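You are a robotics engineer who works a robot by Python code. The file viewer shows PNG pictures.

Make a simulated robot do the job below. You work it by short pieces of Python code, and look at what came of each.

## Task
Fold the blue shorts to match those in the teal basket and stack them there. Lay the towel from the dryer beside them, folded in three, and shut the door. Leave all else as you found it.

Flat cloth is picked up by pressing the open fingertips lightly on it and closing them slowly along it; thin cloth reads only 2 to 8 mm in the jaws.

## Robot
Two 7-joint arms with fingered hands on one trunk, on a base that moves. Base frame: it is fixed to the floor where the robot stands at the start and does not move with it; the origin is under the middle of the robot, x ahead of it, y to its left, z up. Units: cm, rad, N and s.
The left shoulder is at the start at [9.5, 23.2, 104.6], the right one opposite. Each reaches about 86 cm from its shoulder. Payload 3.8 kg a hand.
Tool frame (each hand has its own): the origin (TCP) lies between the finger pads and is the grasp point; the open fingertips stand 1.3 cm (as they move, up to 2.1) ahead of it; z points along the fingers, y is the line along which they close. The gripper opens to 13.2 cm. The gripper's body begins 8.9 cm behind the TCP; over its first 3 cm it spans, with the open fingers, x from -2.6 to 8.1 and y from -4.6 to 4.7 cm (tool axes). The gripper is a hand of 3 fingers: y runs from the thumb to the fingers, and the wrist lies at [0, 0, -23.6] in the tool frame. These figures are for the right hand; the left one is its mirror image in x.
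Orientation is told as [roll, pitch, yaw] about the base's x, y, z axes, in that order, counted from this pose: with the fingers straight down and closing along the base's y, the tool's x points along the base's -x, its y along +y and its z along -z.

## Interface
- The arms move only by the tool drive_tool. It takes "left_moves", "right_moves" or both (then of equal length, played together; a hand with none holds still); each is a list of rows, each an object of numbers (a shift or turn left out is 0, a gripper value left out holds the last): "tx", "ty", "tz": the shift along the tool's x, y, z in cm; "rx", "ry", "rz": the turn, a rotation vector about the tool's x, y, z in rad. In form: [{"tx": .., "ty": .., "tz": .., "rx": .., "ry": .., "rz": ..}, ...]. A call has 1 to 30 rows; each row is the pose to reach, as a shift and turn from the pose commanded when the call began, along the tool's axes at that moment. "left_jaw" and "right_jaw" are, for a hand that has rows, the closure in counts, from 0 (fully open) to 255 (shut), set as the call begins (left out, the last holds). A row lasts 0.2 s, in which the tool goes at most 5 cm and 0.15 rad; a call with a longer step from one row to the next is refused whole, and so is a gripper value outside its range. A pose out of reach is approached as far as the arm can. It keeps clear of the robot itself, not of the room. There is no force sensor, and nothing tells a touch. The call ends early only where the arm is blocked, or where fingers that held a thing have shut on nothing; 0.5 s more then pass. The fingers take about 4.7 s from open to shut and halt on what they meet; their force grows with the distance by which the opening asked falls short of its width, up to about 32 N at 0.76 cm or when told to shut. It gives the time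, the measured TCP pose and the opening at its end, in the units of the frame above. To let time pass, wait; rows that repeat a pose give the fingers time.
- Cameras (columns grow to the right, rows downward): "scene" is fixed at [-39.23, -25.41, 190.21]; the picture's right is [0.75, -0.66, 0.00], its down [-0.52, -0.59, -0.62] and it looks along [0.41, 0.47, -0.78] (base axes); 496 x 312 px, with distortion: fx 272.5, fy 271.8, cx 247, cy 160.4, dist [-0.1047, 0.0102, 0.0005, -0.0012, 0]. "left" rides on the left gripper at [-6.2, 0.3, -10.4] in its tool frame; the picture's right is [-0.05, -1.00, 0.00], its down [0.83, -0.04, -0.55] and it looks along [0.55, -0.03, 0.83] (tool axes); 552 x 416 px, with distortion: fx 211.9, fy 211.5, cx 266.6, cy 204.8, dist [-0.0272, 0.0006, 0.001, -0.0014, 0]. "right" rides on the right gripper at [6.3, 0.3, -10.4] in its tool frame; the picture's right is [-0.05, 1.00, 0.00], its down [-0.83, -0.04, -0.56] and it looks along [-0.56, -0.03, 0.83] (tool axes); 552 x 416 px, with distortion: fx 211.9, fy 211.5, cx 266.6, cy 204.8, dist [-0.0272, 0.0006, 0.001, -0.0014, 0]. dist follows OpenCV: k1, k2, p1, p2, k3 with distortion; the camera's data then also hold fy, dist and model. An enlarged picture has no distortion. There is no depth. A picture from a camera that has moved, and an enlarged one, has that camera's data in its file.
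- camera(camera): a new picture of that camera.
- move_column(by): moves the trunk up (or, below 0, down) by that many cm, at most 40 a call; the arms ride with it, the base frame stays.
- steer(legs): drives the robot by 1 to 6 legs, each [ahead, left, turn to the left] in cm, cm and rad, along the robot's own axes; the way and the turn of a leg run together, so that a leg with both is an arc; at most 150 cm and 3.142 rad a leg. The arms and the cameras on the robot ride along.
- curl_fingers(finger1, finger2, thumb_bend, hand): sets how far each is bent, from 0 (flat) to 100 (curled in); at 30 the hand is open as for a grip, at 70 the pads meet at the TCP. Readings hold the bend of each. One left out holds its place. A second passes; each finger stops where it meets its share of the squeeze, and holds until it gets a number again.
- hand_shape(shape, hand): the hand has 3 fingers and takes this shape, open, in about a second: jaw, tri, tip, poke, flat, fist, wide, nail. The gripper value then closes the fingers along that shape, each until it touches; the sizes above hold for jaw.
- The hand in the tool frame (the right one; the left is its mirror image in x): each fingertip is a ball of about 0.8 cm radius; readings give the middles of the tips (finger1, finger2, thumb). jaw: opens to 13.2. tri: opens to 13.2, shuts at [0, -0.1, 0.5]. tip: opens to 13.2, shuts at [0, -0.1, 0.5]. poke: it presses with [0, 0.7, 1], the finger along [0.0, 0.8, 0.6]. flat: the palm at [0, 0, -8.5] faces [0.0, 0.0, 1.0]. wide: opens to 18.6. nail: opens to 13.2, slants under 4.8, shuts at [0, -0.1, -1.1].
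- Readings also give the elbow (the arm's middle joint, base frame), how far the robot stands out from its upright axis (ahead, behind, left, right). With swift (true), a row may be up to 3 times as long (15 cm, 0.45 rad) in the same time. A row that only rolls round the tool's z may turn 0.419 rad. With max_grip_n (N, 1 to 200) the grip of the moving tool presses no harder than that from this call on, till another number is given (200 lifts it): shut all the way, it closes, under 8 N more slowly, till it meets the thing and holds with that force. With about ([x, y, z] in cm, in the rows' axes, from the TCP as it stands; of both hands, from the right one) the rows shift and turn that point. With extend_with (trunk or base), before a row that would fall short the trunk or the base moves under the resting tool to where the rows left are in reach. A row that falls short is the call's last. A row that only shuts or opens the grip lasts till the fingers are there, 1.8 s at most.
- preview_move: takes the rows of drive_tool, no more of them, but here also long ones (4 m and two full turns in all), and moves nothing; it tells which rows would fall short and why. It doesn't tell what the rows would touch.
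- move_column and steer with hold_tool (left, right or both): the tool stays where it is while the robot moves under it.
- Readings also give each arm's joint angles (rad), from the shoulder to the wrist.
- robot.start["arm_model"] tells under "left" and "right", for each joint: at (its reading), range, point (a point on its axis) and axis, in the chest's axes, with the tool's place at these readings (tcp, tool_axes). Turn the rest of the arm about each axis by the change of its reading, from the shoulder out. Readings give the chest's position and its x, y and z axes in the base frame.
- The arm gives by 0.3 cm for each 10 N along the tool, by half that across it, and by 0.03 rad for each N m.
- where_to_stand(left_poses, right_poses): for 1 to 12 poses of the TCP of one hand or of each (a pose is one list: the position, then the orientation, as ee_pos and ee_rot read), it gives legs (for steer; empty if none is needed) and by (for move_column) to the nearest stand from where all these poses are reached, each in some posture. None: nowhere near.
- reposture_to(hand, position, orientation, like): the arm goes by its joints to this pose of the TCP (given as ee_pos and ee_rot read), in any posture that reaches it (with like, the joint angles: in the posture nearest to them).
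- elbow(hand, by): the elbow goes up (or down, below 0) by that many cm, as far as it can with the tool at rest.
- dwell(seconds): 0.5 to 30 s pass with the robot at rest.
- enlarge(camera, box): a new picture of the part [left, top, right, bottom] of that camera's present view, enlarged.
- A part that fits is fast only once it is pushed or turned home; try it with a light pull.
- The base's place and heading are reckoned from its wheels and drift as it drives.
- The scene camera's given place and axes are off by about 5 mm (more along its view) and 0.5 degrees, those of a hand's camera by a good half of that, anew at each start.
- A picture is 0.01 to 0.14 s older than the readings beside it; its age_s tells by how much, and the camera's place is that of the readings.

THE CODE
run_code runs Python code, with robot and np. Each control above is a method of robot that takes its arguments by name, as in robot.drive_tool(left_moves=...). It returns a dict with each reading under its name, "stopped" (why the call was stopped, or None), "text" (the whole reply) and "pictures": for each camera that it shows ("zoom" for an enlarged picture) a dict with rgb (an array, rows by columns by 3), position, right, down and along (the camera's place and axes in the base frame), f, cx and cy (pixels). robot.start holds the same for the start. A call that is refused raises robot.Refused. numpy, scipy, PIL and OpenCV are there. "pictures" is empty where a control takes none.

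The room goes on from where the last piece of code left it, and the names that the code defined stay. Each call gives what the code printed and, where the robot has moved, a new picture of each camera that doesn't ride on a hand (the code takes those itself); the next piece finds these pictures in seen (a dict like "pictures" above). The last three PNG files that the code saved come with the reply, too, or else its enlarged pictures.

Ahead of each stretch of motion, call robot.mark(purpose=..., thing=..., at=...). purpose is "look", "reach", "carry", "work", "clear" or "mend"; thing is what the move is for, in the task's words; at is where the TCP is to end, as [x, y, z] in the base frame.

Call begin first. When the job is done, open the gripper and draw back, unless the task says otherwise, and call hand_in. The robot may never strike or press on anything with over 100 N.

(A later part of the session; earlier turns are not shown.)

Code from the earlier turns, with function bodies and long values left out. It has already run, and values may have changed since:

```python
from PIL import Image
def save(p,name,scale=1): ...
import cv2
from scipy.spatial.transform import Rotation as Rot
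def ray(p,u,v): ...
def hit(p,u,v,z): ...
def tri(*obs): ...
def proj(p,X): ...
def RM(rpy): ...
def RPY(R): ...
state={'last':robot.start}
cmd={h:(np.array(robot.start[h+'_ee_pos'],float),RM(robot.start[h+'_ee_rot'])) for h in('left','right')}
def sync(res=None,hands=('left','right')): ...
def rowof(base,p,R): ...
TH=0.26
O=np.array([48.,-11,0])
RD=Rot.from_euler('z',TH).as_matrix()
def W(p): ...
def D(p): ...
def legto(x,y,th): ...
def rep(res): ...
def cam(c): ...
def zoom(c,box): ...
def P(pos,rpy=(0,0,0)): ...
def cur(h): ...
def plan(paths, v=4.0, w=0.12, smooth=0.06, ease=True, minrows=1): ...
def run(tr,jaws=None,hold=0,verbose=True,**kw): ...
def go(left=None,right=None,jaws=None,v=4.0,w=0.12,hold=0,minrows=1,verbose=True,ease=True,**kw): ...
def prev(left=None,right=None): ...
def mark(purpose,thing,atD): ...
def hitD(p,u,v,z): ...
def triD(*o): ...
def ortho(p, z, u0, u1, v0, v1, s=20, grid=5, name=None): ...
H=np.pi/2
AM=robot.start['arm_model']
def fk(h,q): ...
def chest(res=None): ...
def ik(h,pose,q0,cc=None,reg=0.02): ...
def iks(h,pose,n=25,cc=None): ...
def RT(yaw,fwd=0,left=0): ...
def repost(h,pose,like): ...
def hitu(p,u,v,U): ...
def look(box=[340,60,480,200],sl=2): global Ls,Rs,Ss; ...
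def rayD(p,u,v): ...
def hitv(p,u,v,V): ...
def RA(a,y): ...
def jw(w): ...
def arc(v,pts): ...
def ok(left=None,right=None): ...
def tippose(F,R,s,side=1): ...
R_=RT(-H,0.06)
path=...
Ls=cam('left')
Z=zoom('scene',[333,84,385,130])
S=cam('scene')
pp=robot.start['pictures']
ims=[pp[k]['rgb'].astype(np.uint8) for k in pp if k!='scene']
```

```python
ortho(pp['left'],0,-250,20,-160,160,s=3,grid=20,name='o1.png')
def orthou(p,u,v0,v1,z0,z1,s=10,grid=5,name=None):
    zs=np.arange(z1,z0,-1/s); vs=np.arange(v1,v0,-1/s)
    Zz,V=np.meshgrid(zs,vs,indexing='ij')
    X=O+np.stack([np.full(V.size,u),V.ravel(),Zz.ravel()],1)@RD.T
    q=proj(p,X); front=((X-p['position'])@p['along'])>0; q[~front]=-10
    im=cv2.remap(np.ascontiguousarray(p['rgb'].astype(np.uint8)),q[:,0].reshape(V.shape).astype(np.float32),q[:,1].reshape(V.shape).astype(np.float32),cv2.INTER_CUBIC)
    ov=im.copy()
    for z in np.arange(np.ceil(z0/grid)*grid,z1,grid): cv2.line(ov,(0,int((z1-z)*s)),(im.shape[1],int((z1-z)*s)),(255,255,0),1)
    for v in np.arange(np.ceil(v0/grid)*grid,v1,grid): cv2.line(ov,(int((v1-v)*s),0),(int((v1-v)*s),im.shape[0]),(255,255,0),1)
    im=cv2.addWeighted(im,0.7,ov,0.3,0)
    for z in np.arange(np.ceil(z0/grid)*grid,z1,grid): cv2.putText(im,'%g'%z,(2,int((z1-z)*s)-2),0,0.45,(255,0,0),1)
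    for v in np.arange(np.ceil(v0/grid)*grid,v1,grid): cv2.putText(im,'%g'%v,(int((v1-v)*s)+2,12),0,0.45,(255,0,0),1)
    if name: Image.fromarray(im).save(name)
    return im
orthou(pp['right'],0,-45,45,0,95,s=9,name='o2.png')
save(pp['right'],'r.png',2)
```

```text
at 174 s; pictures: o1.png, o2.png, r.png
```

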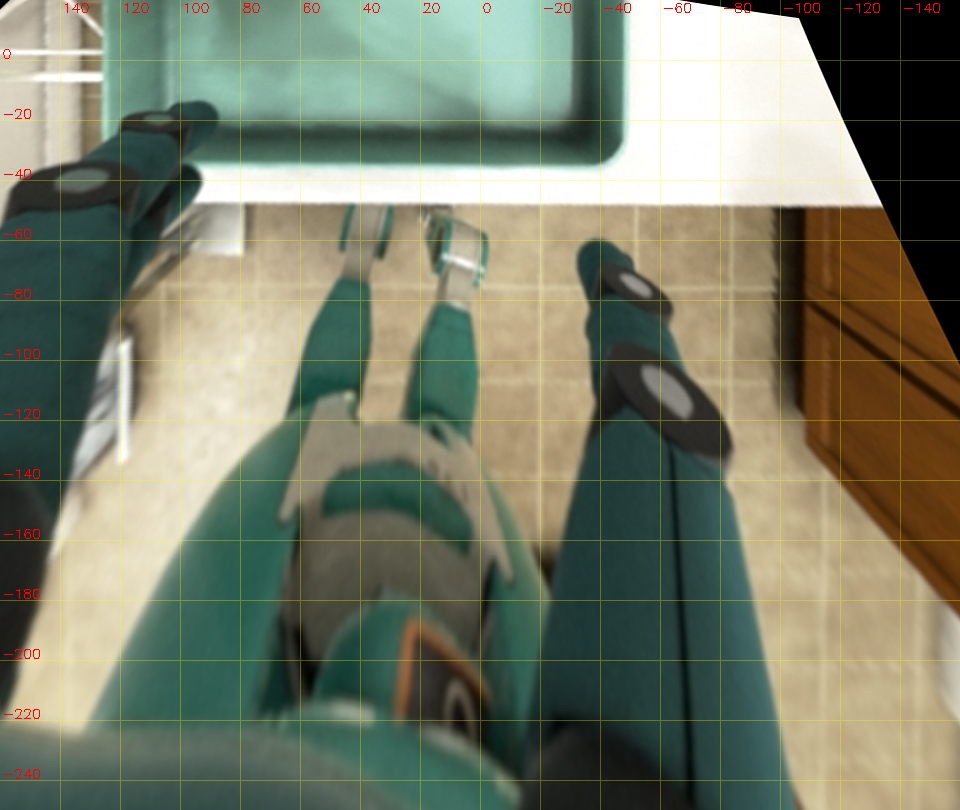

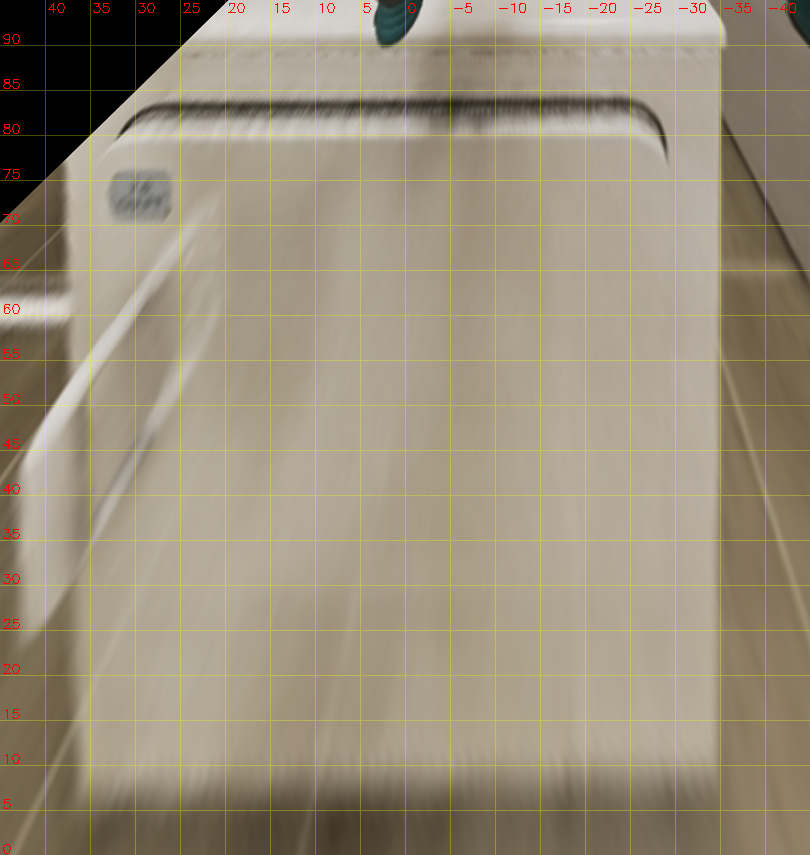

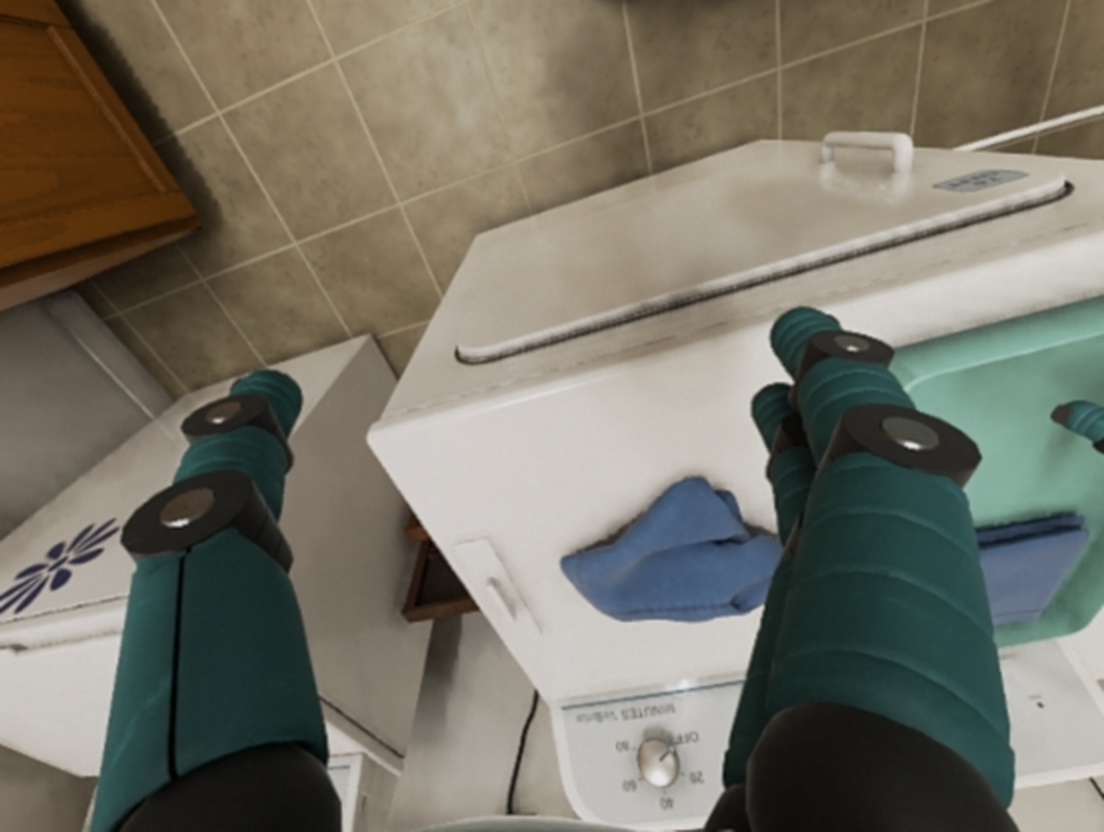

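```python
HG=np.array([0.0,-29.0])
def handle_at(th,r=53.6,n=4.0,z=63,hg=None):
    hg=HG if hg is None else hg
    d=np.array([-np.sin(th),np.cos(th)]); nn=np.array([-np.cos(th),-np.sin(th)])
    p=hg+r*d+n*nn; return np.array([p[0],p[1],z])
def RH(phi,al,flip=1):
    a=[np.cos(phi)*np.cos(al),np.sin(phi)*np.cos(al),-np.sin(al)]
    return RA(a,flip*np.array([np.sin(phi),-np.cos(phi),0]))
def chest_at(u,v,hd,dz=0,pitch=0.535):
    Rz=Rot.from_euler('z',TH+hd).as_matrix(); b=W([u,v,0])
    return b+Rz@np.array([5.1,0,103+dz]), Rz@Rot.from_euler('y',pitch).as_matrix()
def trial(u,v,hd,dz,al,ph0,ph1,thmax=1.75,q0=None,verbose=False):
    cc=chest_at(u,v,hd,dz); q=np.array(state['last']['right_joint angles']) if q0 is None else q0; worst=9; es=0
    for t in np.linspace(0,1,7):
        th=t*thmax; q,e,m,el=ik('right',P(handle_at(th),RH(ph0+(ph1-ph0)*t,al)),q,cc,reg=0.05)
        worst=min(worst,m); es=max(es,e)
        if verbose: print(round(th,2),handle_at(th).round(0),q.round(2),round(e,2),round(m,2),el.round(0))
    return es,worst
out=[]
for ang in [0.7,0.9,1.1]:
  for hd in [-0.9,-0.6,-0.3]:
    for dz in [0,-15]:
      for al in [0.4,0.75]:
        u,v=HG+88*np.array([-np.sin(ang),np.cos(ang)])
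        e,m=trial(u,v,hd,dz,al,0.1,0.95)
        out.append((round(e,2),round(m,2),round(u),round(v),hd,dz,al))
for o in sorted(out,key=lambda o:(o[0]>0.1,-o[1],o[0]))[:16]: print(o)
```

```text
(np.float64(3.8), np.float64(0.0), -69, 26, -0.6, -15, 0.75)
(np.float64(5.24), np.float64(0.0), -78, 11, -0.3, -15, 0.75)
(np.float64(5.25), np.float64(0.0), -69, 26, -0.9, -15, 0.75)
(np.float64(7.14), np.float64(0.0), -69, 26, -0.9, -15, 0.4)
(np.float64(7.32), np.float64(0.0), -69, 26, -0.3, -15, 0.75)
(np.float64(7.7), np.float64(0.0), -69, 26, -0.6, 0, 0.75)
(np.float64(7.73), np.float64(0.0), -57, 38, -0.3, -15, 0.75)
(np.float64(8.65), np.float64(0.0), -69, 26, -0.9, 0, 0.75)
(np.float64(9.57), np.float64(0.0), -69, 26, -0.3, 0, 0.75)
(np.float64(9.67), np.float64(0.0), -78, 11, -0.6, -15, 0.75)
(np.float64(10.57), np.float64(0.0), -78, 11, -0.3, 0, 0.75)
(np.float64(11.74), np.float64(0.0), -69, 26, -0.9, 0, 0.4)
(np.float64(11.91), np.float64(0.0), -57, 38, -0.6, -15, 0.75)
(np.float64(12.51), np.float64(0.0), -78, 11, -0.6, -15, 0.4)
(np.float64(12.6), np.float64(0.0), -57, 38, -0.9, -15, 0.75)
(np.float64(12.62), np.float64(0.0), -69, 26, -0.6, 0, 0.4)
at 174 s; pictures: none, as the robot has not moved
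```

```python
trial(-69,26,-0.6,-15,0.75,0.1,0.95,verbose=True)
print()
trial(-69,26,-0.5,-22,0.6,0.15,0.75,thmax=1.57,verbose=True)
cc=chest_at(-69,26,-0.5,-20)
for th,ph in [(0,0.1),(0.8,0.3),(1.57,0.75)]:
  for flip in (1,-1):
    print(th,flip)
    for o in iks('right',P(handle_at(th),RH(ph,0.6,flip)),n=14,cc=cc)[:3]: print('   ',o[0].round(2),round(o[2],2),o[3].round(0))
print(AM['right']['range'])
```

```text
0.0 [-4. 25. 63.] [ 2.2  -0.1  -1.63  0.94 -2.19  0.81 -0.37] 0.0 0.31 [-42.   3.  87.]
0.29 [-19.  21.  63.] [ 2.09  0.31 -1.58  1.84 -2.53  1.1  -0.1 ] 0.0 0.34 [-44. -11.  87.]
0.58 [-33.  14.  63.] [ 1.63  0.68 -1.32  2.42 -2.67  1.31 -0.44] 0.01 0.1 [-55. -22.  76.]
0.88 [-44.   2.  63.] [ 0.61  0.24 -0.02  2.51 -2.21  1.84 -1.91] 3.15 0.0 [-74.  -6.  55.]
1.17 [-51. -12.  63.] [ 0.07  1.39  0.25  2.39 -1.37  0.84 -2.25] 0.0 0.13 [-94. -25.  81.]
1.46 [-54. -27.  63.] [ 0.31  1.21  0.36  1.79 -1.16  1.46 -2.79] 0.0 0.21 [-91. -25.  75.]
1.75 [-52. -42.  63.] [ 0.92  1.07  0.35  1.12 -1.57  1.97 -3.  ] 3.95 0.0 [-78. -28.  73.]

0.0 [-4. 25. 63.] [ 2.25  0.17 -1.6   1.3  -2.42  0.9  -0.14] 0.0 0.44 [-39.  -2.  84.]
0.26 [-18.  22.  63.] [ 2.14  0.45 -1.52  1.99 -2.61  1.19 -0.01] 0.0 0.25 [-42. -12.  83.]
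0.52 [-30.  15.  63.] [ 1.8   0.73 -1.33  2.51 -2.72  1.4  -0.2 ] 0.01 0.0 [-49. -21.  75.]
0.78 [-41.   6.  63.] [ 0.81  0.35 -0.01  2.51 -2.07  1.76 -1.6 ] 6.77 0.0 [-66. -12.  51.]
1.05 [-48.  -6.  63.] [-1.15  1.69  1.23  2.51 -0.7   0.24 -2.69] 2.18 0.0 [-89. -26.  90.]
1.31 [-53. -19.  63.] [-0.04  1.01  0.79  2.22 -1.12  1.32 -2.45] 0.0 0.3 [-94. -20.  66.]
1.57 [-54. -33.  63.] [ 0.19  1.21  0.67  1.57 -0.99  1.62 -2.84] 0.0 0.17 [-89. -26.  69.]
0 1
    [ 1.87  0.06 -1.15  1.27  0.38 -1.14  2.66] 0.34 [-41.  -2.  74.]
    [ 2.07  0.12 -1.42  1.27 -2.58  1.03 -0.25] 0.28 [-40.  -2.  80.]
    [ 1.57 -0.16 -0.71  1.25  0.03 -1.22  2.24] 0.24 [-44.   4.  66.]
0 -1
    [ 2.02  0.11 -1.36  1.27  0.53 -1.06 -0.29] 0.51 [-40.  -2.  79.]
    [ 1.71 -0.04 -0.92  1.26  0.21 -1.2  -0.69] 0.36 [-42.   1.  70.]
    [ 1.94  0.09 -1.24  1.27 -2.69  1.11  2.75] 0.17 [-40.  -2.  76.]
0.8 1
0.8 -1
1.57 1
    [ 0.    1.37  0.56  1.55  2.35 -1.42  0.12] 0.51 [-90. -26.  76.]
    [ 0.82  2.08 -1.06  1.59  0.12  1.18  2.55] 0.45 [-83. -27.  94.]
    [ 0.39  2.14 -0.74  1.57  0.27  1.2   2.45] 0.43 [-81. -27.  96.]
1.57 -1
    [-0.2   1.53  0.54  1.54 -0.57  1.3  -0.04] 0.71 [-90. -27.  82.]
    [ 0.93  2.07 -1.15  1.59  0.09  1.18 -0.57] 0.5 [-83. -27.  94.]
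    [ 0.54  2.11 -0.85  1.58  0.21  1.19 -0.65] 0.46 [-82. -27.  95.]
[[-1.15192, 2.96706], [-0.40143, 2.56563], [-2.56563, 2.56563], [0.03491, 2.51327], [-2.86234, 2.86234], [-2.00713, 2.00713], [-3.00197, 3.00197]]
at 174 s; pictures: none, as the robot has not moved
```

```python
import time
def trial2(u,v,hd,dz,al,ph0,ph1,flip,thmax=1.7,verbose=False,q0=None,n=8):
    cc=chest_at(u,v,hd,dz); q=np.array([2.3,0.4,-1.5,1.2,-1.3 ,0.8,-1.0 if flip==1 else 1.5]) if q0 is None else q0; worst=9; es=0; jump=0
    for i,t in enumerate(np.linspace(0,1,n)):
        th=t*thmax; qn,e,m,el=ik('right',P(handle_at(th,z=64.5),RH(ph0+(ph1-ph0)*t,al,flip)),q,cc,reg=0.08)
        if i: jump=max(jump,np.abs(qn-q).max())
        q=qn; worst=min(worst,m); es=max(es,e)
        if verbose: print(round(th,2),handle_at(th).round(0),q.round(2),round(e,2),round(m,2),el.round(0))
    return es,worst,jump
t0=time.time(); out=[]
for ang in [0.8,0.95]:
  for hd in [-0.7,-0.35]:
    for dz in [0,-8]:
      for al in [0.7,1.0]:
       for flip in (1,-1):
        u,v=HG+86*np.array([-np.sin(ang),np.cos(ang)])
        e,m,j=trial2(u,v,hd,dz,al,0.15,0.9,flip)
        out.append((round(float(e),2),round(float(m),2),round(float(j),1),round(u),round(v),hd,dz,al,flip))
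for o in sorted(out,key=lambda o:(o[0]>0.1,-o[1],o[0]))[:16]: print(o)
print(time.time()-t0)
```

```text
(0.02, 0.09, 0.9, -62, 31, -0.7, 0, 1.0, -1)
(1.04, 0.0, 1.1, -62, 31, -0.7, -8, 1.0, -1)
(1.34, 0.0, 1.3, -62, 31, -0.7, -8, 0.7, -1)
(1.41, 0.0, 1.2, -70, 21, -0.35, 0, 1.0, -1)
(1.55, 0.0, 1.6, -70, 21, -0.35, 0, 1.0, 1)
(1.7, 0.0, 0.9, -70, 21, -0.7, -8, 0.7, -1)
(1.71, 0.0, 0.9, -70, 21, -0.7, -8, 0.7, 1)
(1.84, 0.0, 1.6, -62, 31, -0.7, 0, 0.7, -1)
(2.27, 0.0, 1.4, -62, 31, -0.35, 0, 1.0, -1)
(2.79, 0.0, 2.4, -62, 31, -0.35, 0, 0.7, -1)
(3.12, 0.0, 2.2, -70, 21, -0.35, 0, 0.7, -1)
(3.89, 0.0, 1.6, -70, 21, -0.7, 0, 0.7, -1)
(4.02, 0.0, 2.9, -70, 21, -0.35, -8, 0.7, 1)
(4.02, 0.0, 2.2, -70, 21, -0.35, -8, 0.7, -1)
(4.19, 0.0, 1.5, -70, 21, -0.7, 0, 0.7, 1)
(4.33, 0.0, 1.1, -70, 21, -0.7, -8, 1.0, 1)
8.856191635131836
at 174 s; pictures: none, as the robot has not moved
```

```python
trial2(-62,31,-0.7,0,1.0,0.15,0.9,-1,verbose=True); print()
t0=time.time(); out=[]; rs=np.random.RandomState(1)
for i in range(260):
    ang=rs.uniform(0.72,1.0); hd=rs.uniform(-1.1,-0.5); dz=rs.uniform(-8,4); al=rs.uniform(0.6,1.0); flip=rs.choice([1,-1]); ph0=rs.uniform(-0.1,0.55); ph1=rs.uniform(0.75,1.0)
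    u,v=HG+86*np.array([-np.sin(ang),np.cos(ang)])
    e,m,j=trial2(u,v,hd,dz,al,ph0,ph1,flip,thmax=1.6)
    out.append(tuple(round(float(x),2) for x in (e,m,j,u,v,hd,dz,al,ph0,ph1,flip)))
for o in sorted(out,key=lambda o:(o[0]>0.1,-o[1],o[0]))[:16]: print(o)
print(time.time()-t0)
```

```text
0.0 [-4. 25. 63.] [ 1.9  -0.14 -1.54  0.89 -2.18  0.86  2.41] 0.01 0.26 [-39.   5.  93.]
0.24 [-17.  22.  63.] [ 1.57  0.21 -1.36  1.66 -2.56  1.2   2.46] 0.01 0.3 [-46.  -6.  86.]
0.49 [-29.  17.  63.] [ 1.26  0.5  -1.24  2.14 -2.67  1.34  2.26] 0.01 0.19 [-57. -13.  80.]
0.73 [-39.   8.  63.] [ 0.78  0.78 -0.85  2.41 -2.57  1.32  1.77] 0.02 0.1 [-74. -14.  78.]
0.97 [-47.  -2.  63.] [ 0.43  1.11 -0.4   2.4  -2.12  1.07  1.26] 0.02 0.11 [-86. -16.  85.]
1.21 [-52. -14.  63.] [ 0.4   1.57 -0.43  2.11 -1.4   0.7   0.59] 0.0 0.41 [-88. -21.  99.]
1.46 [-54. -27.  63.] [ 0.84  1.63 -0.86  1.61 -0.86  0.91 -0.09] 0.0 0.9 [-84. -23. 101.]
1.7 [-53. -40.  63.] [ 1.37  1.31 -1.31  0.71 -0.71  1.38 -0.54] 0.01 0.62 [-72. -25.  96.]

(0.01, 0.24, 0.78, -63.85, 28.61, -0.64, 2.35, 0.81, 0.55, 0.96, -1.0)
(0.01, 0.16, 0.82, -63.38, 29.13, -0.7, 3.23, 0.94, 0.35, 0.8, -1.0)
(0.01, 0.15, 0.78, -58.69, 33.86, -0.65, 2.22, 0.94, 0.43, 0.99, -1.0)
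(0.01, 0.14, 0.7, -62.58, 29.99, -0.68, -0.05, 0.93, 0.45, 0.95, -1.0)
(0.02, 0.14, 0.72, -61.91, 30.69, -0.65, 2.36, 0.96, 0.23, 0.99, -1.0)
(0.01, 0.13, 0.74, -66.53, 25.5, -0.58, -0.62, 0.81, 0.5, 0.97, -1.0)
(0.02, 0.12, 0.77, -60.23, 32.39, -0.85, -6.71, 0.85, 0.49, 0.91, -1.0)
(0.02, 0.11, 1.02, -62.63, 29.93, -0.62, -2.31, 0.7, 0.47, 0.81, -1.0)
(0.02, 0.1, 0.76, -58.66, 33.89, -0.7, -2.0, 0.91, 0.54, 0.96, -1.0)
(0.02, 0.09, 0.83, -61.83, 30.77, -0.78, 1.13, 0.96, -0.01, 0.93, -1.0)
(0.02, 0.09, 0.93, -69.85, 21.18, -0.67, -7.28, 0.6, 0.52, 0.91, -1.0)
(0.02, 0.09, 0.8, -57.49, 34.96, -0.81, -5.13, 0.98, 0.54, 0.99, -1.0)
(0.02, 0.08, 0.79, -58.53, 34.01, -0.93, -5.22, 0.99, -0.02, 0.82, -1.0)
(0.02, 0.08, 0.72, -61.36, 31.26, -0.68, -1.49, 0.91, 0.3, 0.88, -1.0)
(0.02, 0.07, 0.82, -66.75, 25.23, -0.71, -1.79, 0.63, 0.44, 0.86, -1.0)
(0.02, 0.07, 0.98, -61.06, 31.56, -0.92, 2.47, 0.77, 0.24, 0.77, -1.0)
78.17920207977295
at 174 s; pictures: none, as the robot has not moved
```

```python
mark('clear','blue shorts',[22,14,108])
go(left=P([22,14,108],RT(-H+0.3,0.25)),v=4)
b=W([-63.5,30,0]); leg=legto(b[0],b[1],TH-0.66); print(leg)
mark('reach','dryer door',[-44,-15,106])
res=robot.steer(legs=[leg]); state['last']=res; sync(res); rep(res); print(res['stands out'])
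Rs=cam('right'); Ls=cam('left'); save(Rs,'r.png',2); save(Ls,'l.png',2)
Ss=cam('scene'); save(Ss,'s.png',2)
```

```text
t 175.2 stopped None
  left D [ 21.98  14.03 107.98] rpyD [ 0.24 -0.08 -1.28] w 8.21 elbowD [ -0.  37. 122.] q [2.712, 1.349, -1.541, 1.772, -1.185, 1.696, -1.838]
  right D [ 14.95 -28.98 105.99] rpyD [ 0.   -0.15  1.57] w 4.63 elbowD [ -4. -54. 119.] q [2.688, 1.527, -1.555, 1.845, -0.92, 1.742, 0.956]
  base D [-28.67  -6.12] 0.0 trunk [-33.0, 15.1] chest [-23.49  -5.96 103.03]
[-45.47876983138309, 23.300224232976955, -0.66]
t 178.0 stopped None
  left D [-10.83  16.13 108.05] rpyD [ 0.24 -0.07 -1.93] w 8.21 elbowD [-14.  48. 122.] q [2.71, 1.346, -1.541, 1.766, -1.183, 1.698, -1.841]
  right D [-42.53 -13.75 106.06] rpyD [-0.01 -0.15  0.92] w 4.61 elbowD [-72. -22. 119.] q [2.688, 1.532, -1.552, 1.85, -0.92, 1.737, 0.956]
  base D [-63.15  31.06] -0.657 trunk [-33.1, 15.1] chest [-59.11  27.8  103.01]
[57.0, 28.0, 50.0, 55.0]
at 178 s; pictures: scene, r.png, l.png, s.png
```

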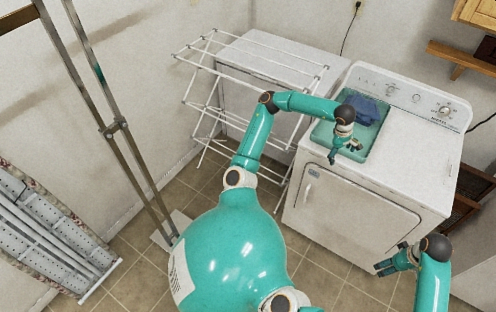

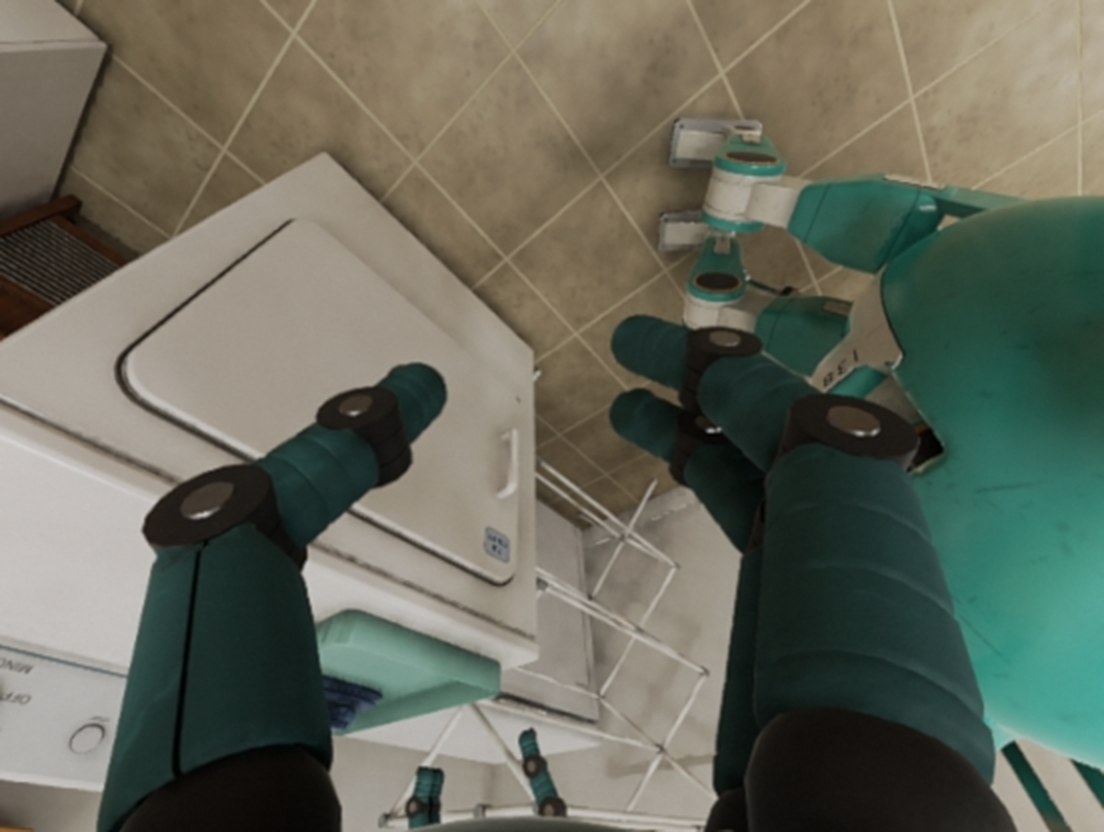

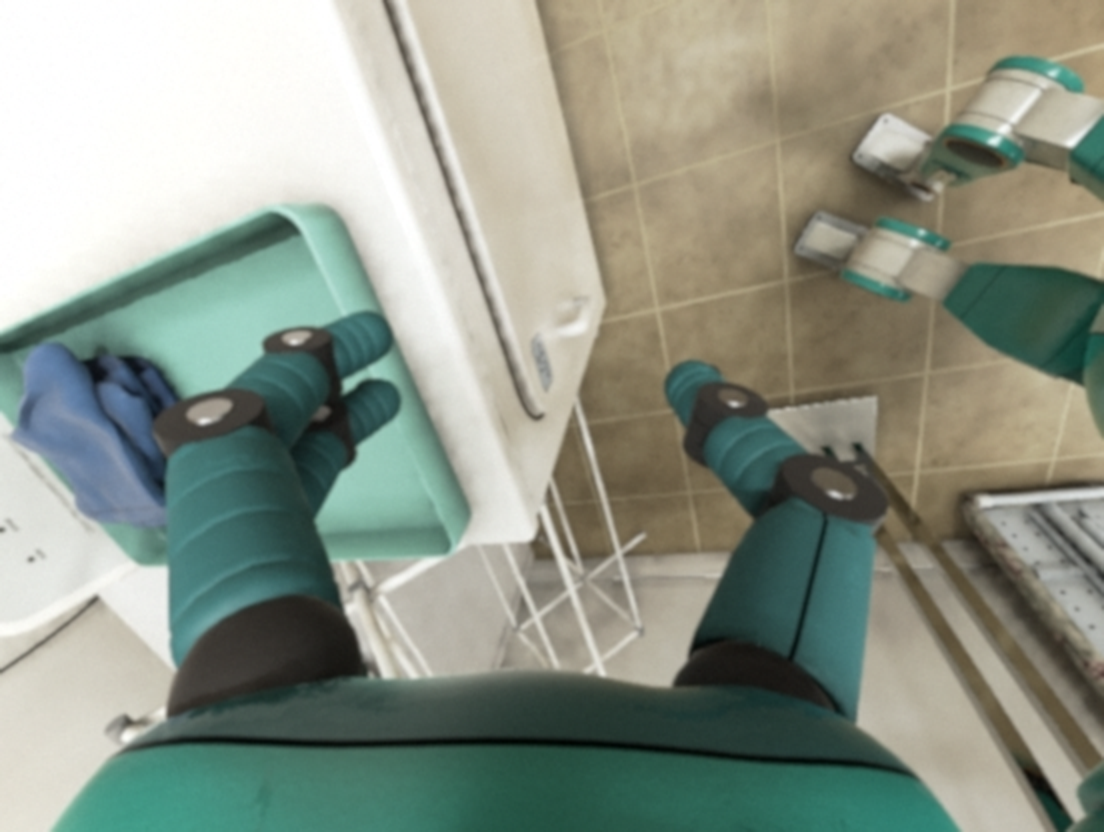

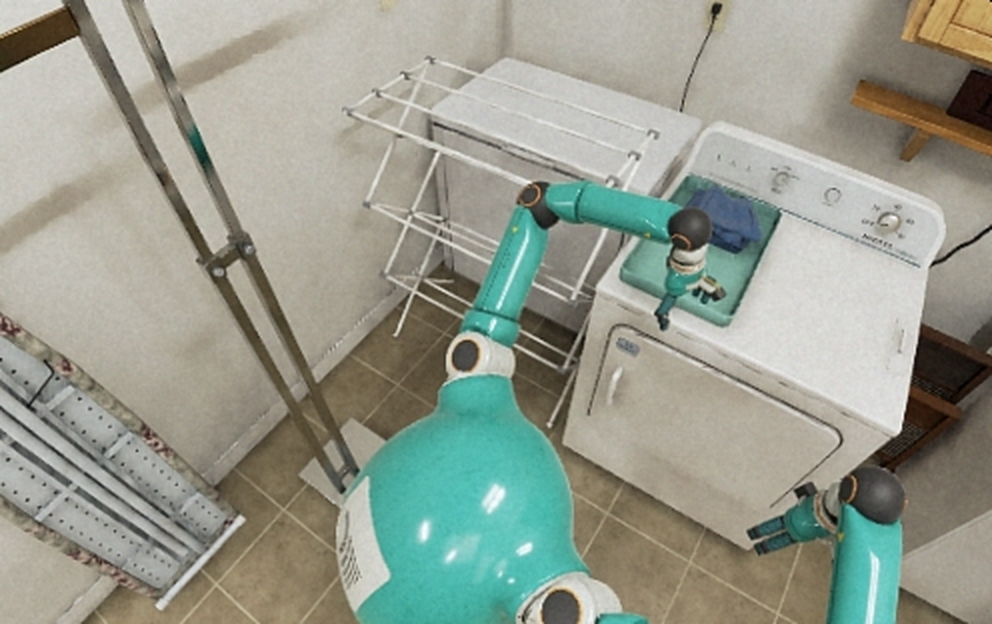

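```python
Zr=zoom('right',[225,195,285,300]); save(Zr,'z1.png',1.5)
Zl=zoom('left',[235,125,325,215]); save(Zl,'z2.png',1.5)
Zs=zoom('scene',[285,155,345,215]); save(Zs,'z3.png',2)
print(Zr['rgb'].shape,Zl['rgb'].shape,Zs['rgb'].shape)
```

```text
(417, 552, 3) (417, 552, 3) (312, 496, 3)
at 178 s; pictures: z1.png, z2.png, z3.png
```

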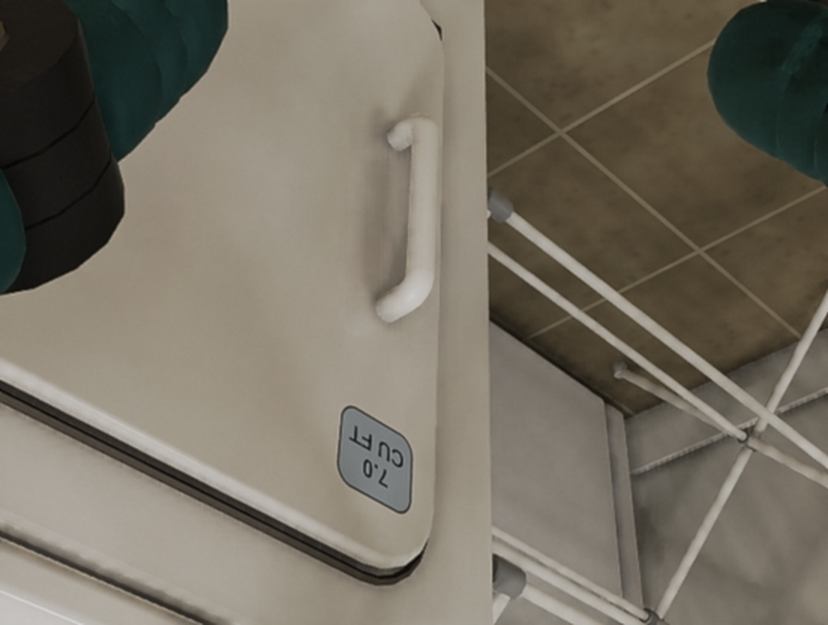

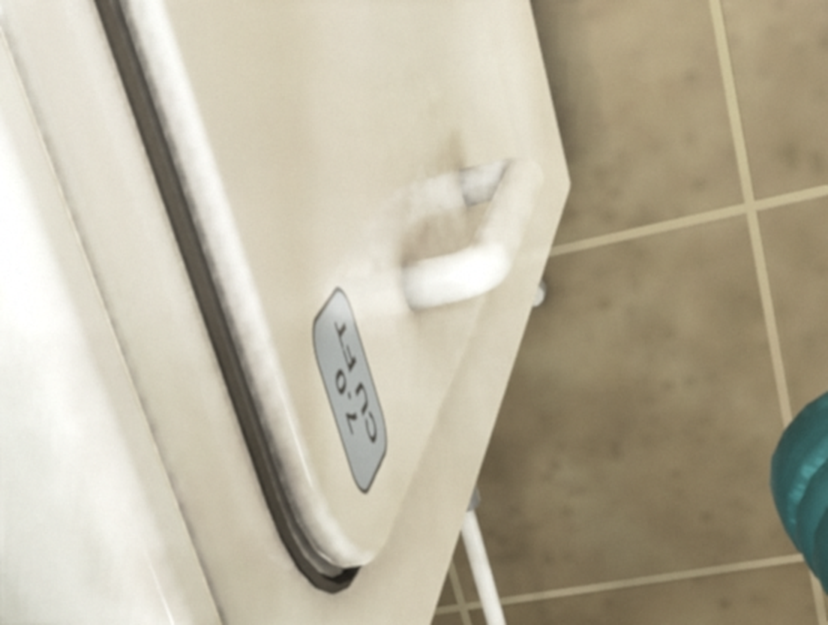

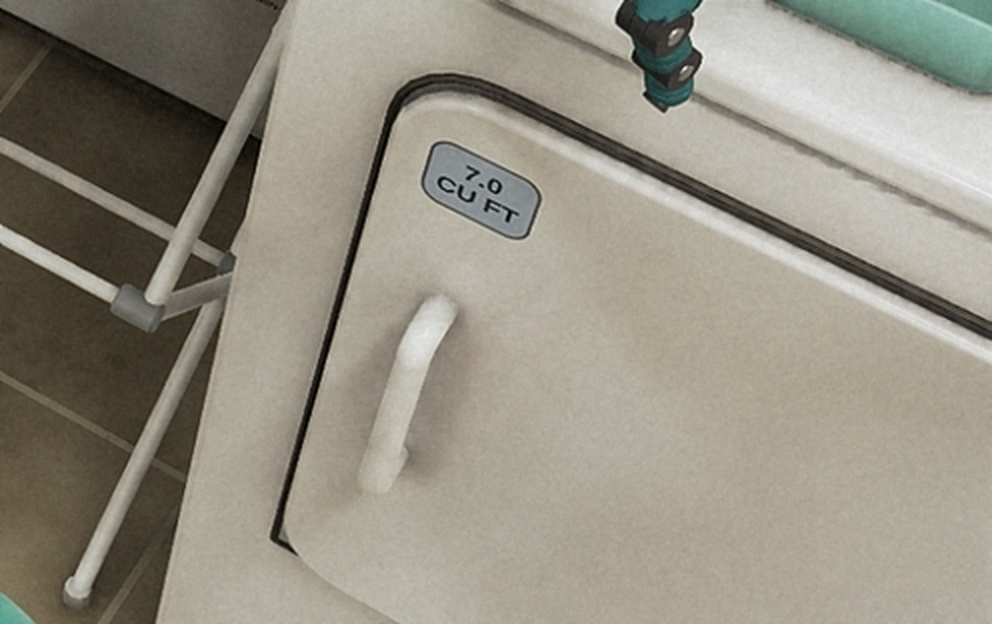

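```python
pts={'top bend':((420,282),(490,265),(415,350)),'bot bend':((425,130),(522,178),(377,478)),'top root':((388,308),(412,287),(441,310)),'label':((375,460),(350,390),(482,190))}
for k,(a,b,c) in pts.items():
    print(k,*[np.round(x,1) for x in triD((Zr,a[0]/1.5,a[1]/1.5),(Zl,b[0]/1.5,b[1]/1.5))],'| with scene',*[np.round(x,1) for x in triD((Zr,a[0]/1.5,a[1]/1.5),(Zl,b[0]/1.5,b[1]/1.5),(Zs,c[0]/2,c[1]/2))])
lab=triD((Zr,250,460/1.5),(Zl,350/1.5,260))[0]
orthou(Rs,lab[0],-42,42,20,95,s=12,name='o1.png')
Zh=zoom('right',[40,90,170,215]); save(Zh,'z1.png',2)
Zs2=zoom('scene',[370,190,450,270]); save(Zs2,'z3.png',2)
```

```text
top bend [-4.7 25.1 68.1] [0. 0.] | with scene [-5.1 24.9 68. ] [0.3 0.4 0.7]
bot bend [-4.3 25.2 54.8] [0.1 0.1] | with scene [-4.8 24.9 54.7] [0.5 0.6 1. ]
top root [-1.9 25.2 68.7] [0.1 0.1] | with scene [-2.4 24.8 68.7] [0.3 0.6 0.9]
label [-2.  25.  79.1] [0. 0.] | with scene [-2.4 24.7 79.2] [0.2 0.5 0.6]
at 178 s; pictures: o1.png, z1.png, z3.png
```

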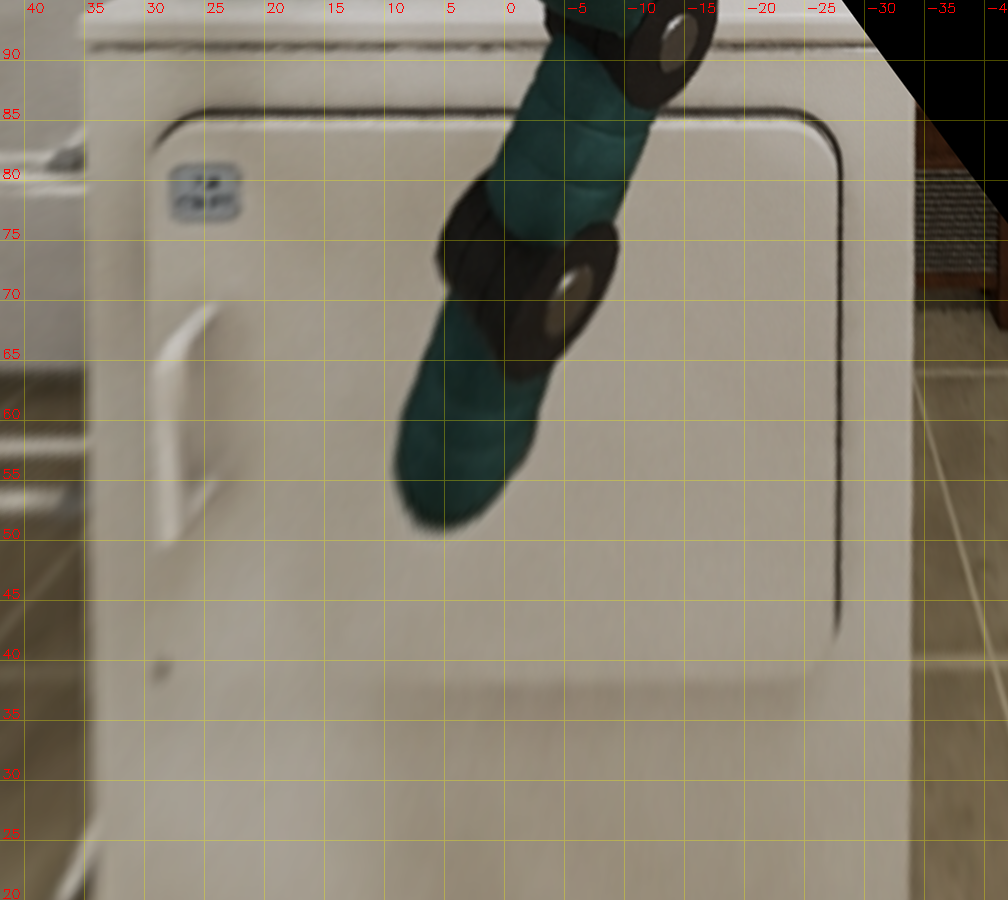

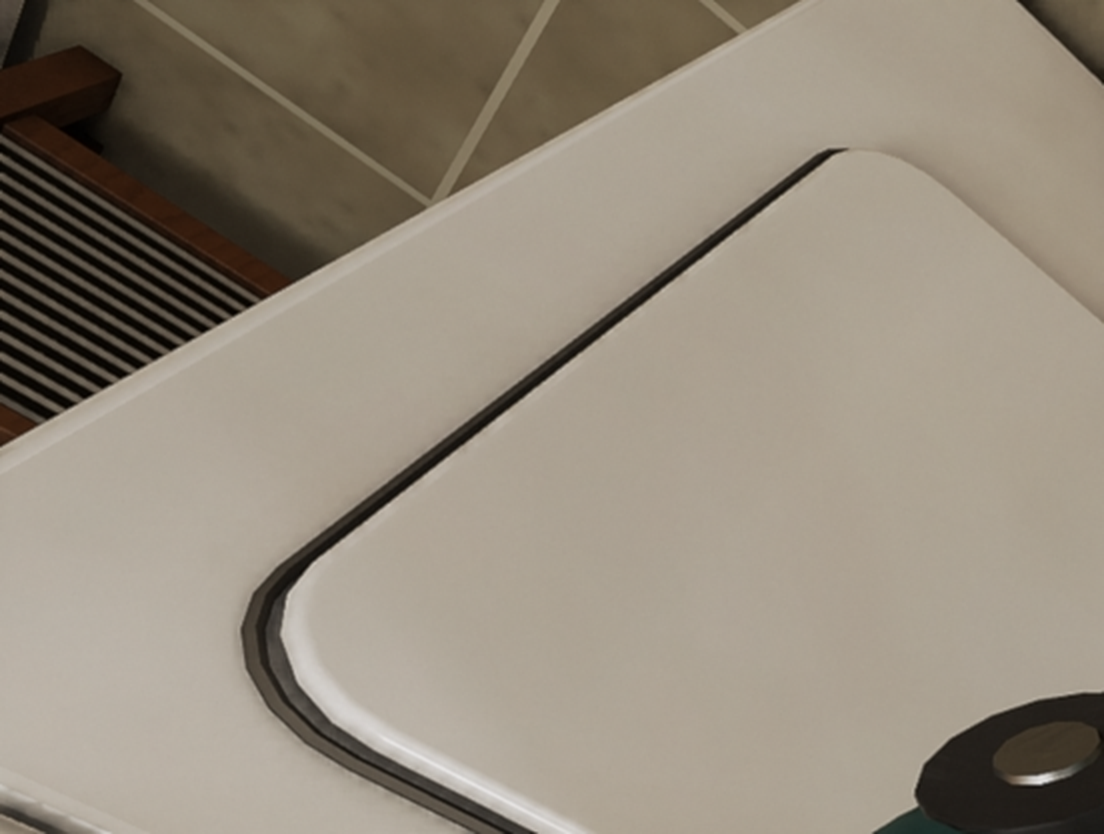

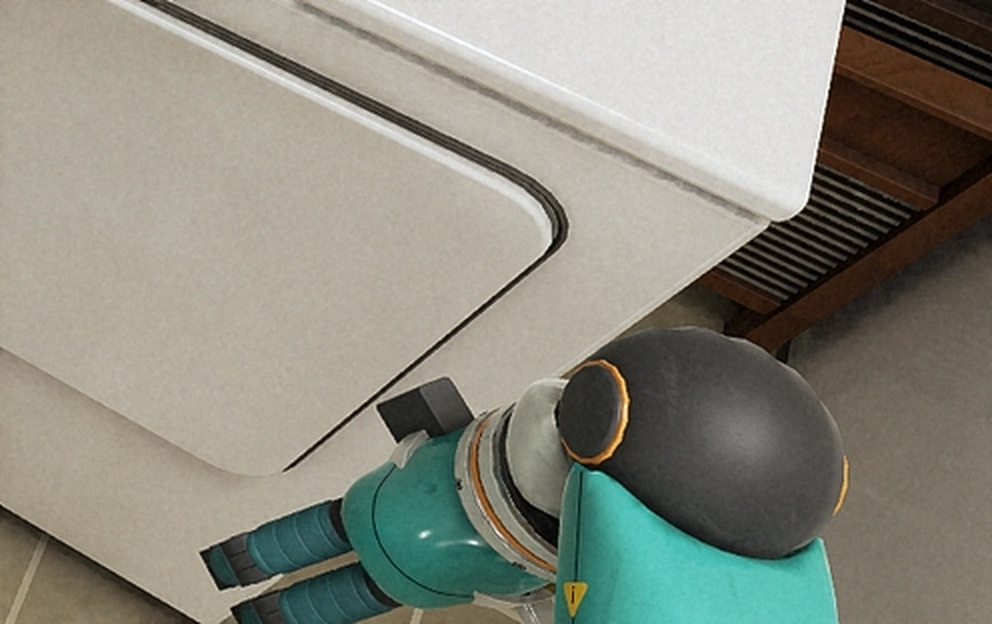

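```python
HG=np.array([-0.8,-27.8]); RR,NN,ZH=52.95,3.75,64
def dpose(th,ph=None,al=0.85,back=0.0):
    if ph is None: ph=0.3+(1.05-0.3)*th/1.6
    R=RH(ph,al,-1); p=handle_at(th,RR,NN,ZH)-back*R[:,2]
    return P(p,R)
q=np.array(state['last']['right_joint angles'])
mid=P([-27,3,88],RT(0.6,0.45,0.2))
seq=[mid,dpose(0,back=8),dpose(0)]+[dpose(t) for t in np.arange(0.2,1.81,0.2)]
for p in seq:
    q,e,m,el=ik('right',p,q,reg=0.08); print(D(p[0]).round(1),q.round(2),round(e,2),round(m,2),el.round(0))
print(robot.preview_move(right_moves=[rowof(cmd['right'],*p) for p in seq])['text'])
```

```text
[-27.   3.  88.] [ 2.01  1.08 -1.18  2.19 -1.67  1.19  1.94] 0.01 0.32 [-57. -23. 107.]
[-9.6 23.6 70. ] [ 1.68  0.18 -1.29  1.5  -2.54  1.05  2.4 ] 0.01 0.32 [-43.  -5.  89.]
[-4.6 25.2 64. ] [ 1.74 -0.   -1.43  1.06 -2.45  0.77  2.36] 0.01 0.4 [-41.   1.  89.]
[-15.   23.3  64. ] [ 1.43  0.23 -1.27  1.62 -2.69  1.03  2.26] 0.01 0.17 [-48.  -6.  82.]
[-24.9  19.5  64. ] [ 1.11  0.43 -1.11  2.01 -2.74  1.16  2.  ] 0.01 0.12 [-59.  -9.  77.]
[-33.8  13.8  64. ] [ 0.74  0.59 -0.83  2.27 -2.62  1.2   1.59] 0.01 0.24 [-71. -10.  74.]
[-41.4   6.4  64. ] [ 0.47  0.82 -0.52  2.37 -2.29  1.11  1.22] 0.01 0.14 [-82. -12.  78.]
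[-47.4  -2.3  64. ] [ 0.36  1.25 -0.41  2.28 -1.77  0.79  0.84] 0.01 0.24 [-87. -19.  89.]
[-51.5 -12.1  64. ] [ 0.38  1.54 -0.48  2.01 -1.07  0.71  0.13] 0.0 0.5 [-87. -22.  98.]
[-53.6 -22.5  64. ] [ 0.76  1.62 -0.87  1.61 -0.68  0.96 -0.35] 0.0 0.9 [-83. -23. 100.]
[-53.6 -33.1  64. ] [ 1.21  1.43 -1.27  0.98 -0.59  1.35 -0.64] 0.0 0.65 [-75. -25.  97.]
[-51.5 -43.5  64. ] [ 1.44  1.09 -1.4   0.2  -0.66  1.64 -0.9 ] 3.97 0.16 [-65. -24.  93.]
right hand would fall short: row 12 (row 12: the arm is stretched; short by 5.9 cm and 0.052 rad; the last pose is in reach with the trunk moved by -20.0 cm; with extend_with the robot looks for a place from which the rows are in reach)
right fingertips at the last pose, as now bent (base frame): [[6.4, -66.4, 62.8], [6.7, -64.6, 64.3], [12.7, -66.6, 63.6]]
at 178 s; pictures: scene
```

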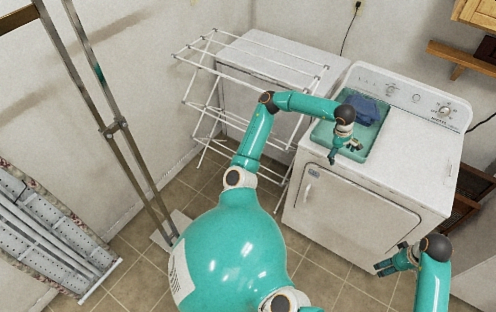

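```python
mark('reach','dryer door handle',[-4.6,25.2,64])
go(right=[mid,dpose(0,back=7)],jaws={'right':jw(5.2)},v=4.5,w=0.13)
Rs=cam('right'); Zl=zoom('left',[235,95,355,215])
im=Rs['rgb'].astype(np.uint8).copy(); im=cv2.resize(im,None,fx=2,fy=2,interpolation=cv2.INTER_CUBIC)
for p in ([-4.6,25.15,68.1],[-4.55,25.15,64],[-4.5,25.15,54.8],[-1.9,25.2,68.7],[-2,25,79.1]):
    x,y=proj(Rs,np.array([W(p)]))[0]; cv2.circle(im,(int(2*x+.5),int(2*y+.5)),3,(255,0,0),-1)
Image.fromarray(im).save('r.png'); save(Zl,'z2.png',1.5)
```

```text
t 181.4 stopped None
  left D [-10.77  15.97 107.99] rpyD [ 0.24 -0.07 -1.93] w 8.21 elbowD [-14.  48. 122.] q [2.705, 1.346, -1.532, 1.765, -1.185, 1.703, -1.84]
  right D [-8.88 23.63 69.18] rpyD [ 0.   -0.72  0.3 ] w 5.17 elbowD [-40.  -4.  96.] q [1.937, 0.19, -1.599, 1.454, -2.417, 0.841, 2.686]
  base D [-63.15  31.05] -0.657 trunk [-33.1, 15.1] chest [-59.04  27.64 102.98]
at 181 s; pictures: scene, r.png, z2.png
```

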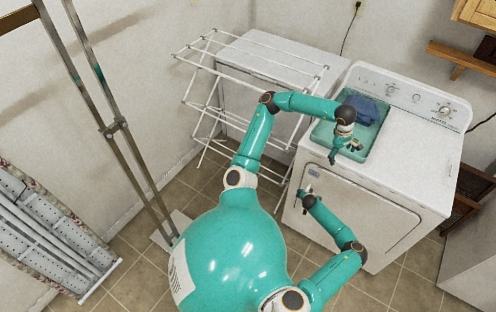

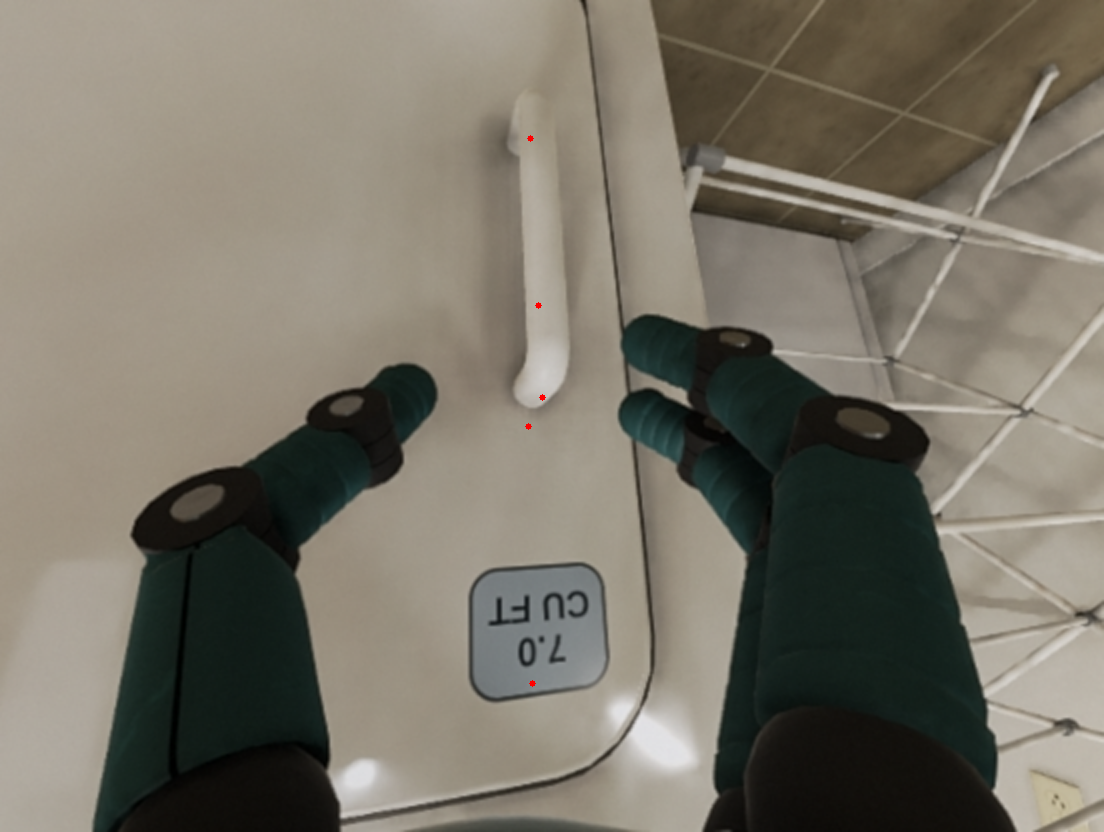

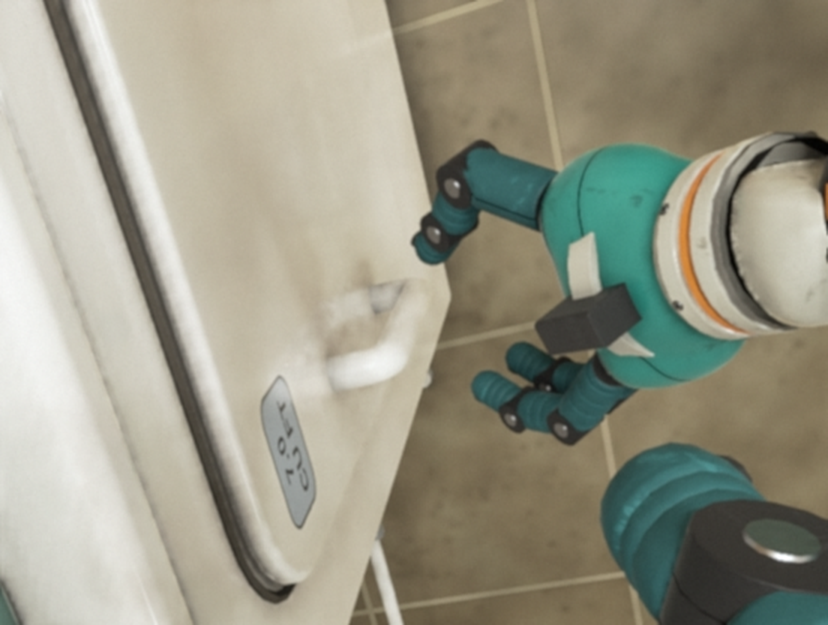

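```python
Rs=cam('right')
A={'label':((538,632),(289,452),(375,460),(482,190)),'top root':((530,391),(335,372),(388,308),(441,310)),'top bend':((547,355),(398,352),(420,282),(415,350)),'bot bend':((534,105),(420,291),(425,130),(377,478))}
for k,(a,b,c,d) in A.items():
    o=[(Rs,a[0]/2,a[1]/2),(Zl,b[0]/1.5,b[1]/1.5),(Zr,c[0]/1.5,c[1]/1.5),(Zs,d[0]/2,d[1]/2)]
    print(k)
    for idx in [(0,1),(0,2),(1,2),(0,3),(2,3),(0,1,2)]:
        print('   ',idx,*[np.round(x,1) for x in triD(*[o[i] for i in idx])])
print(D(Rs['position']),D(Zl['position']),D(Zr['position']),D(Zs['position']))
print(Rs['along']@RD, RD.T@cmd['right'][1]@np.array([-0.56,-0.03,0.83]))
```

```text
label
    (0, 1) [-1.4 25.5 77.4] [0. 0.]
    (0, 2) [-0.6 26.  77.8] [0.4 0.4]
    (1, 2) [-2.  25.  79.1] [0. 0.]
    (0, 3) [-1.8 25.  77.3] [0.4 0.4]
    (2, 3) [-3.2 24.2 79.7] [0.3 0.3]
    (0, 1, 2) [-1.3 25.6 77.9] [0.4 0.4 0.6]
top root
    (0, 1) [-1.5 25.5 66.9] [0. 0.]
    (0, 2) [-0.9 26.  67.1] [0.6 0.6]
    (1, 2) [-2.1 25.  68.8] [0.1 0.1]
    (0, 3) [-2.4 24.9 67.2] [0.4 0.4]
    (2, 3) [-3.6 24.1 69.8] [0.4 0.4]
    (0, 1, 2) [-1.5 25.6 67.4] [0.5 0.3 0.7]
top bend
    (0, 1) [-4.7 25.4 66.3] [0. 0.]
    (0, 2) [-3.5 26.2 66.2] [0.6 0.6]
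    (1, 2) [-5.1 24.7 68.5] [0. 0.]
    (0, 3) [-5.  25.  66.6] [0.3 0.3]
    (2, 3) [-6.  24.3 68.9] [0.4 0.4]
    (0, 1, 2) [-4.6 25.4 66.9] [0.6 0.3 0.8]
bot bend
    (0, 1) [-4.1 25.6 52. ] [0. 0.]
    (0, 2) [-5.1 25.1 54.6] [0.7 0.7]
    (1, 2) [-4.6 25.1 55.2] [0. 0.]
    (0, 3) [-6.5 24.5 55.5] [0.4 0.4]
    (2, 3) [-6.1 24.1 56.4] [0.5 0.5]
    (0, 1, 2) [-4.6 25.4 53.9] [0.8 0.2 0.7]
[-20.18  20.43  72.99] [-14.8   11.53 118.56] [-47.66 -19.83 115.51] [-88.     8.5  190.21]
[ 0.93  0.26 -0.26] [ 0.93  0.26 -0.25]
at 181 s; pictures: none, as the robot has not moved
```

```python
res=state['last']; p=np.array(res['right_ee_pos']); R=RM(res['right_ee_rot'])
tips=p+np.array(res['right_fingertips'])@R.T
print(D(tips).round(2)); print((proj(Zl,tips)*1.5).round(0))
for t,px in zip(D(tips),[(523,359),(490,389),(431,247)]): print(t.round(2),hitD(Zl,px[0]/1.5,px[1]/1.5,t[2]).round(2))
# handle width in near picture
for u in (-4.3,-4.7,-5.1):
    a=hitu(Rs,523/2,250/2,u); b=hitu(Rs,564/2,250/2,u); print(u,np.round(a,2),np.round(b,2))
print(np.round(hitu(Rs,650/2,600/2,-1.2),1))
```

```text
[[-10.41  26.58  68.13]
 [ -8.74  27.23  69.69]
 [ -7.64  20.38  68.85]]
[[519. 363.]
 [484. 394.]
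 [430. 249.]]
[-10.41  26.58  68.13] [-10.63  26.42  68.13]
[-8.74 27.23 69.69] [-9.06 27.03 69.69]
[-7.64 20.38 68.85] [-7.71 20.32 68.85]
-4.3 [-4.3  24.65 61.14] [-4.3  26.61 60.84]
-4.7 [-4.7  24.54 61.44] [-4.7  26.45 61.15]
-5.1 [-5.1  24.44 61.74] [-5.1  26.3  61.46]
[-1.2 30.9 76.7]
at 181 s; pictures: none, as the robot has not moved
```

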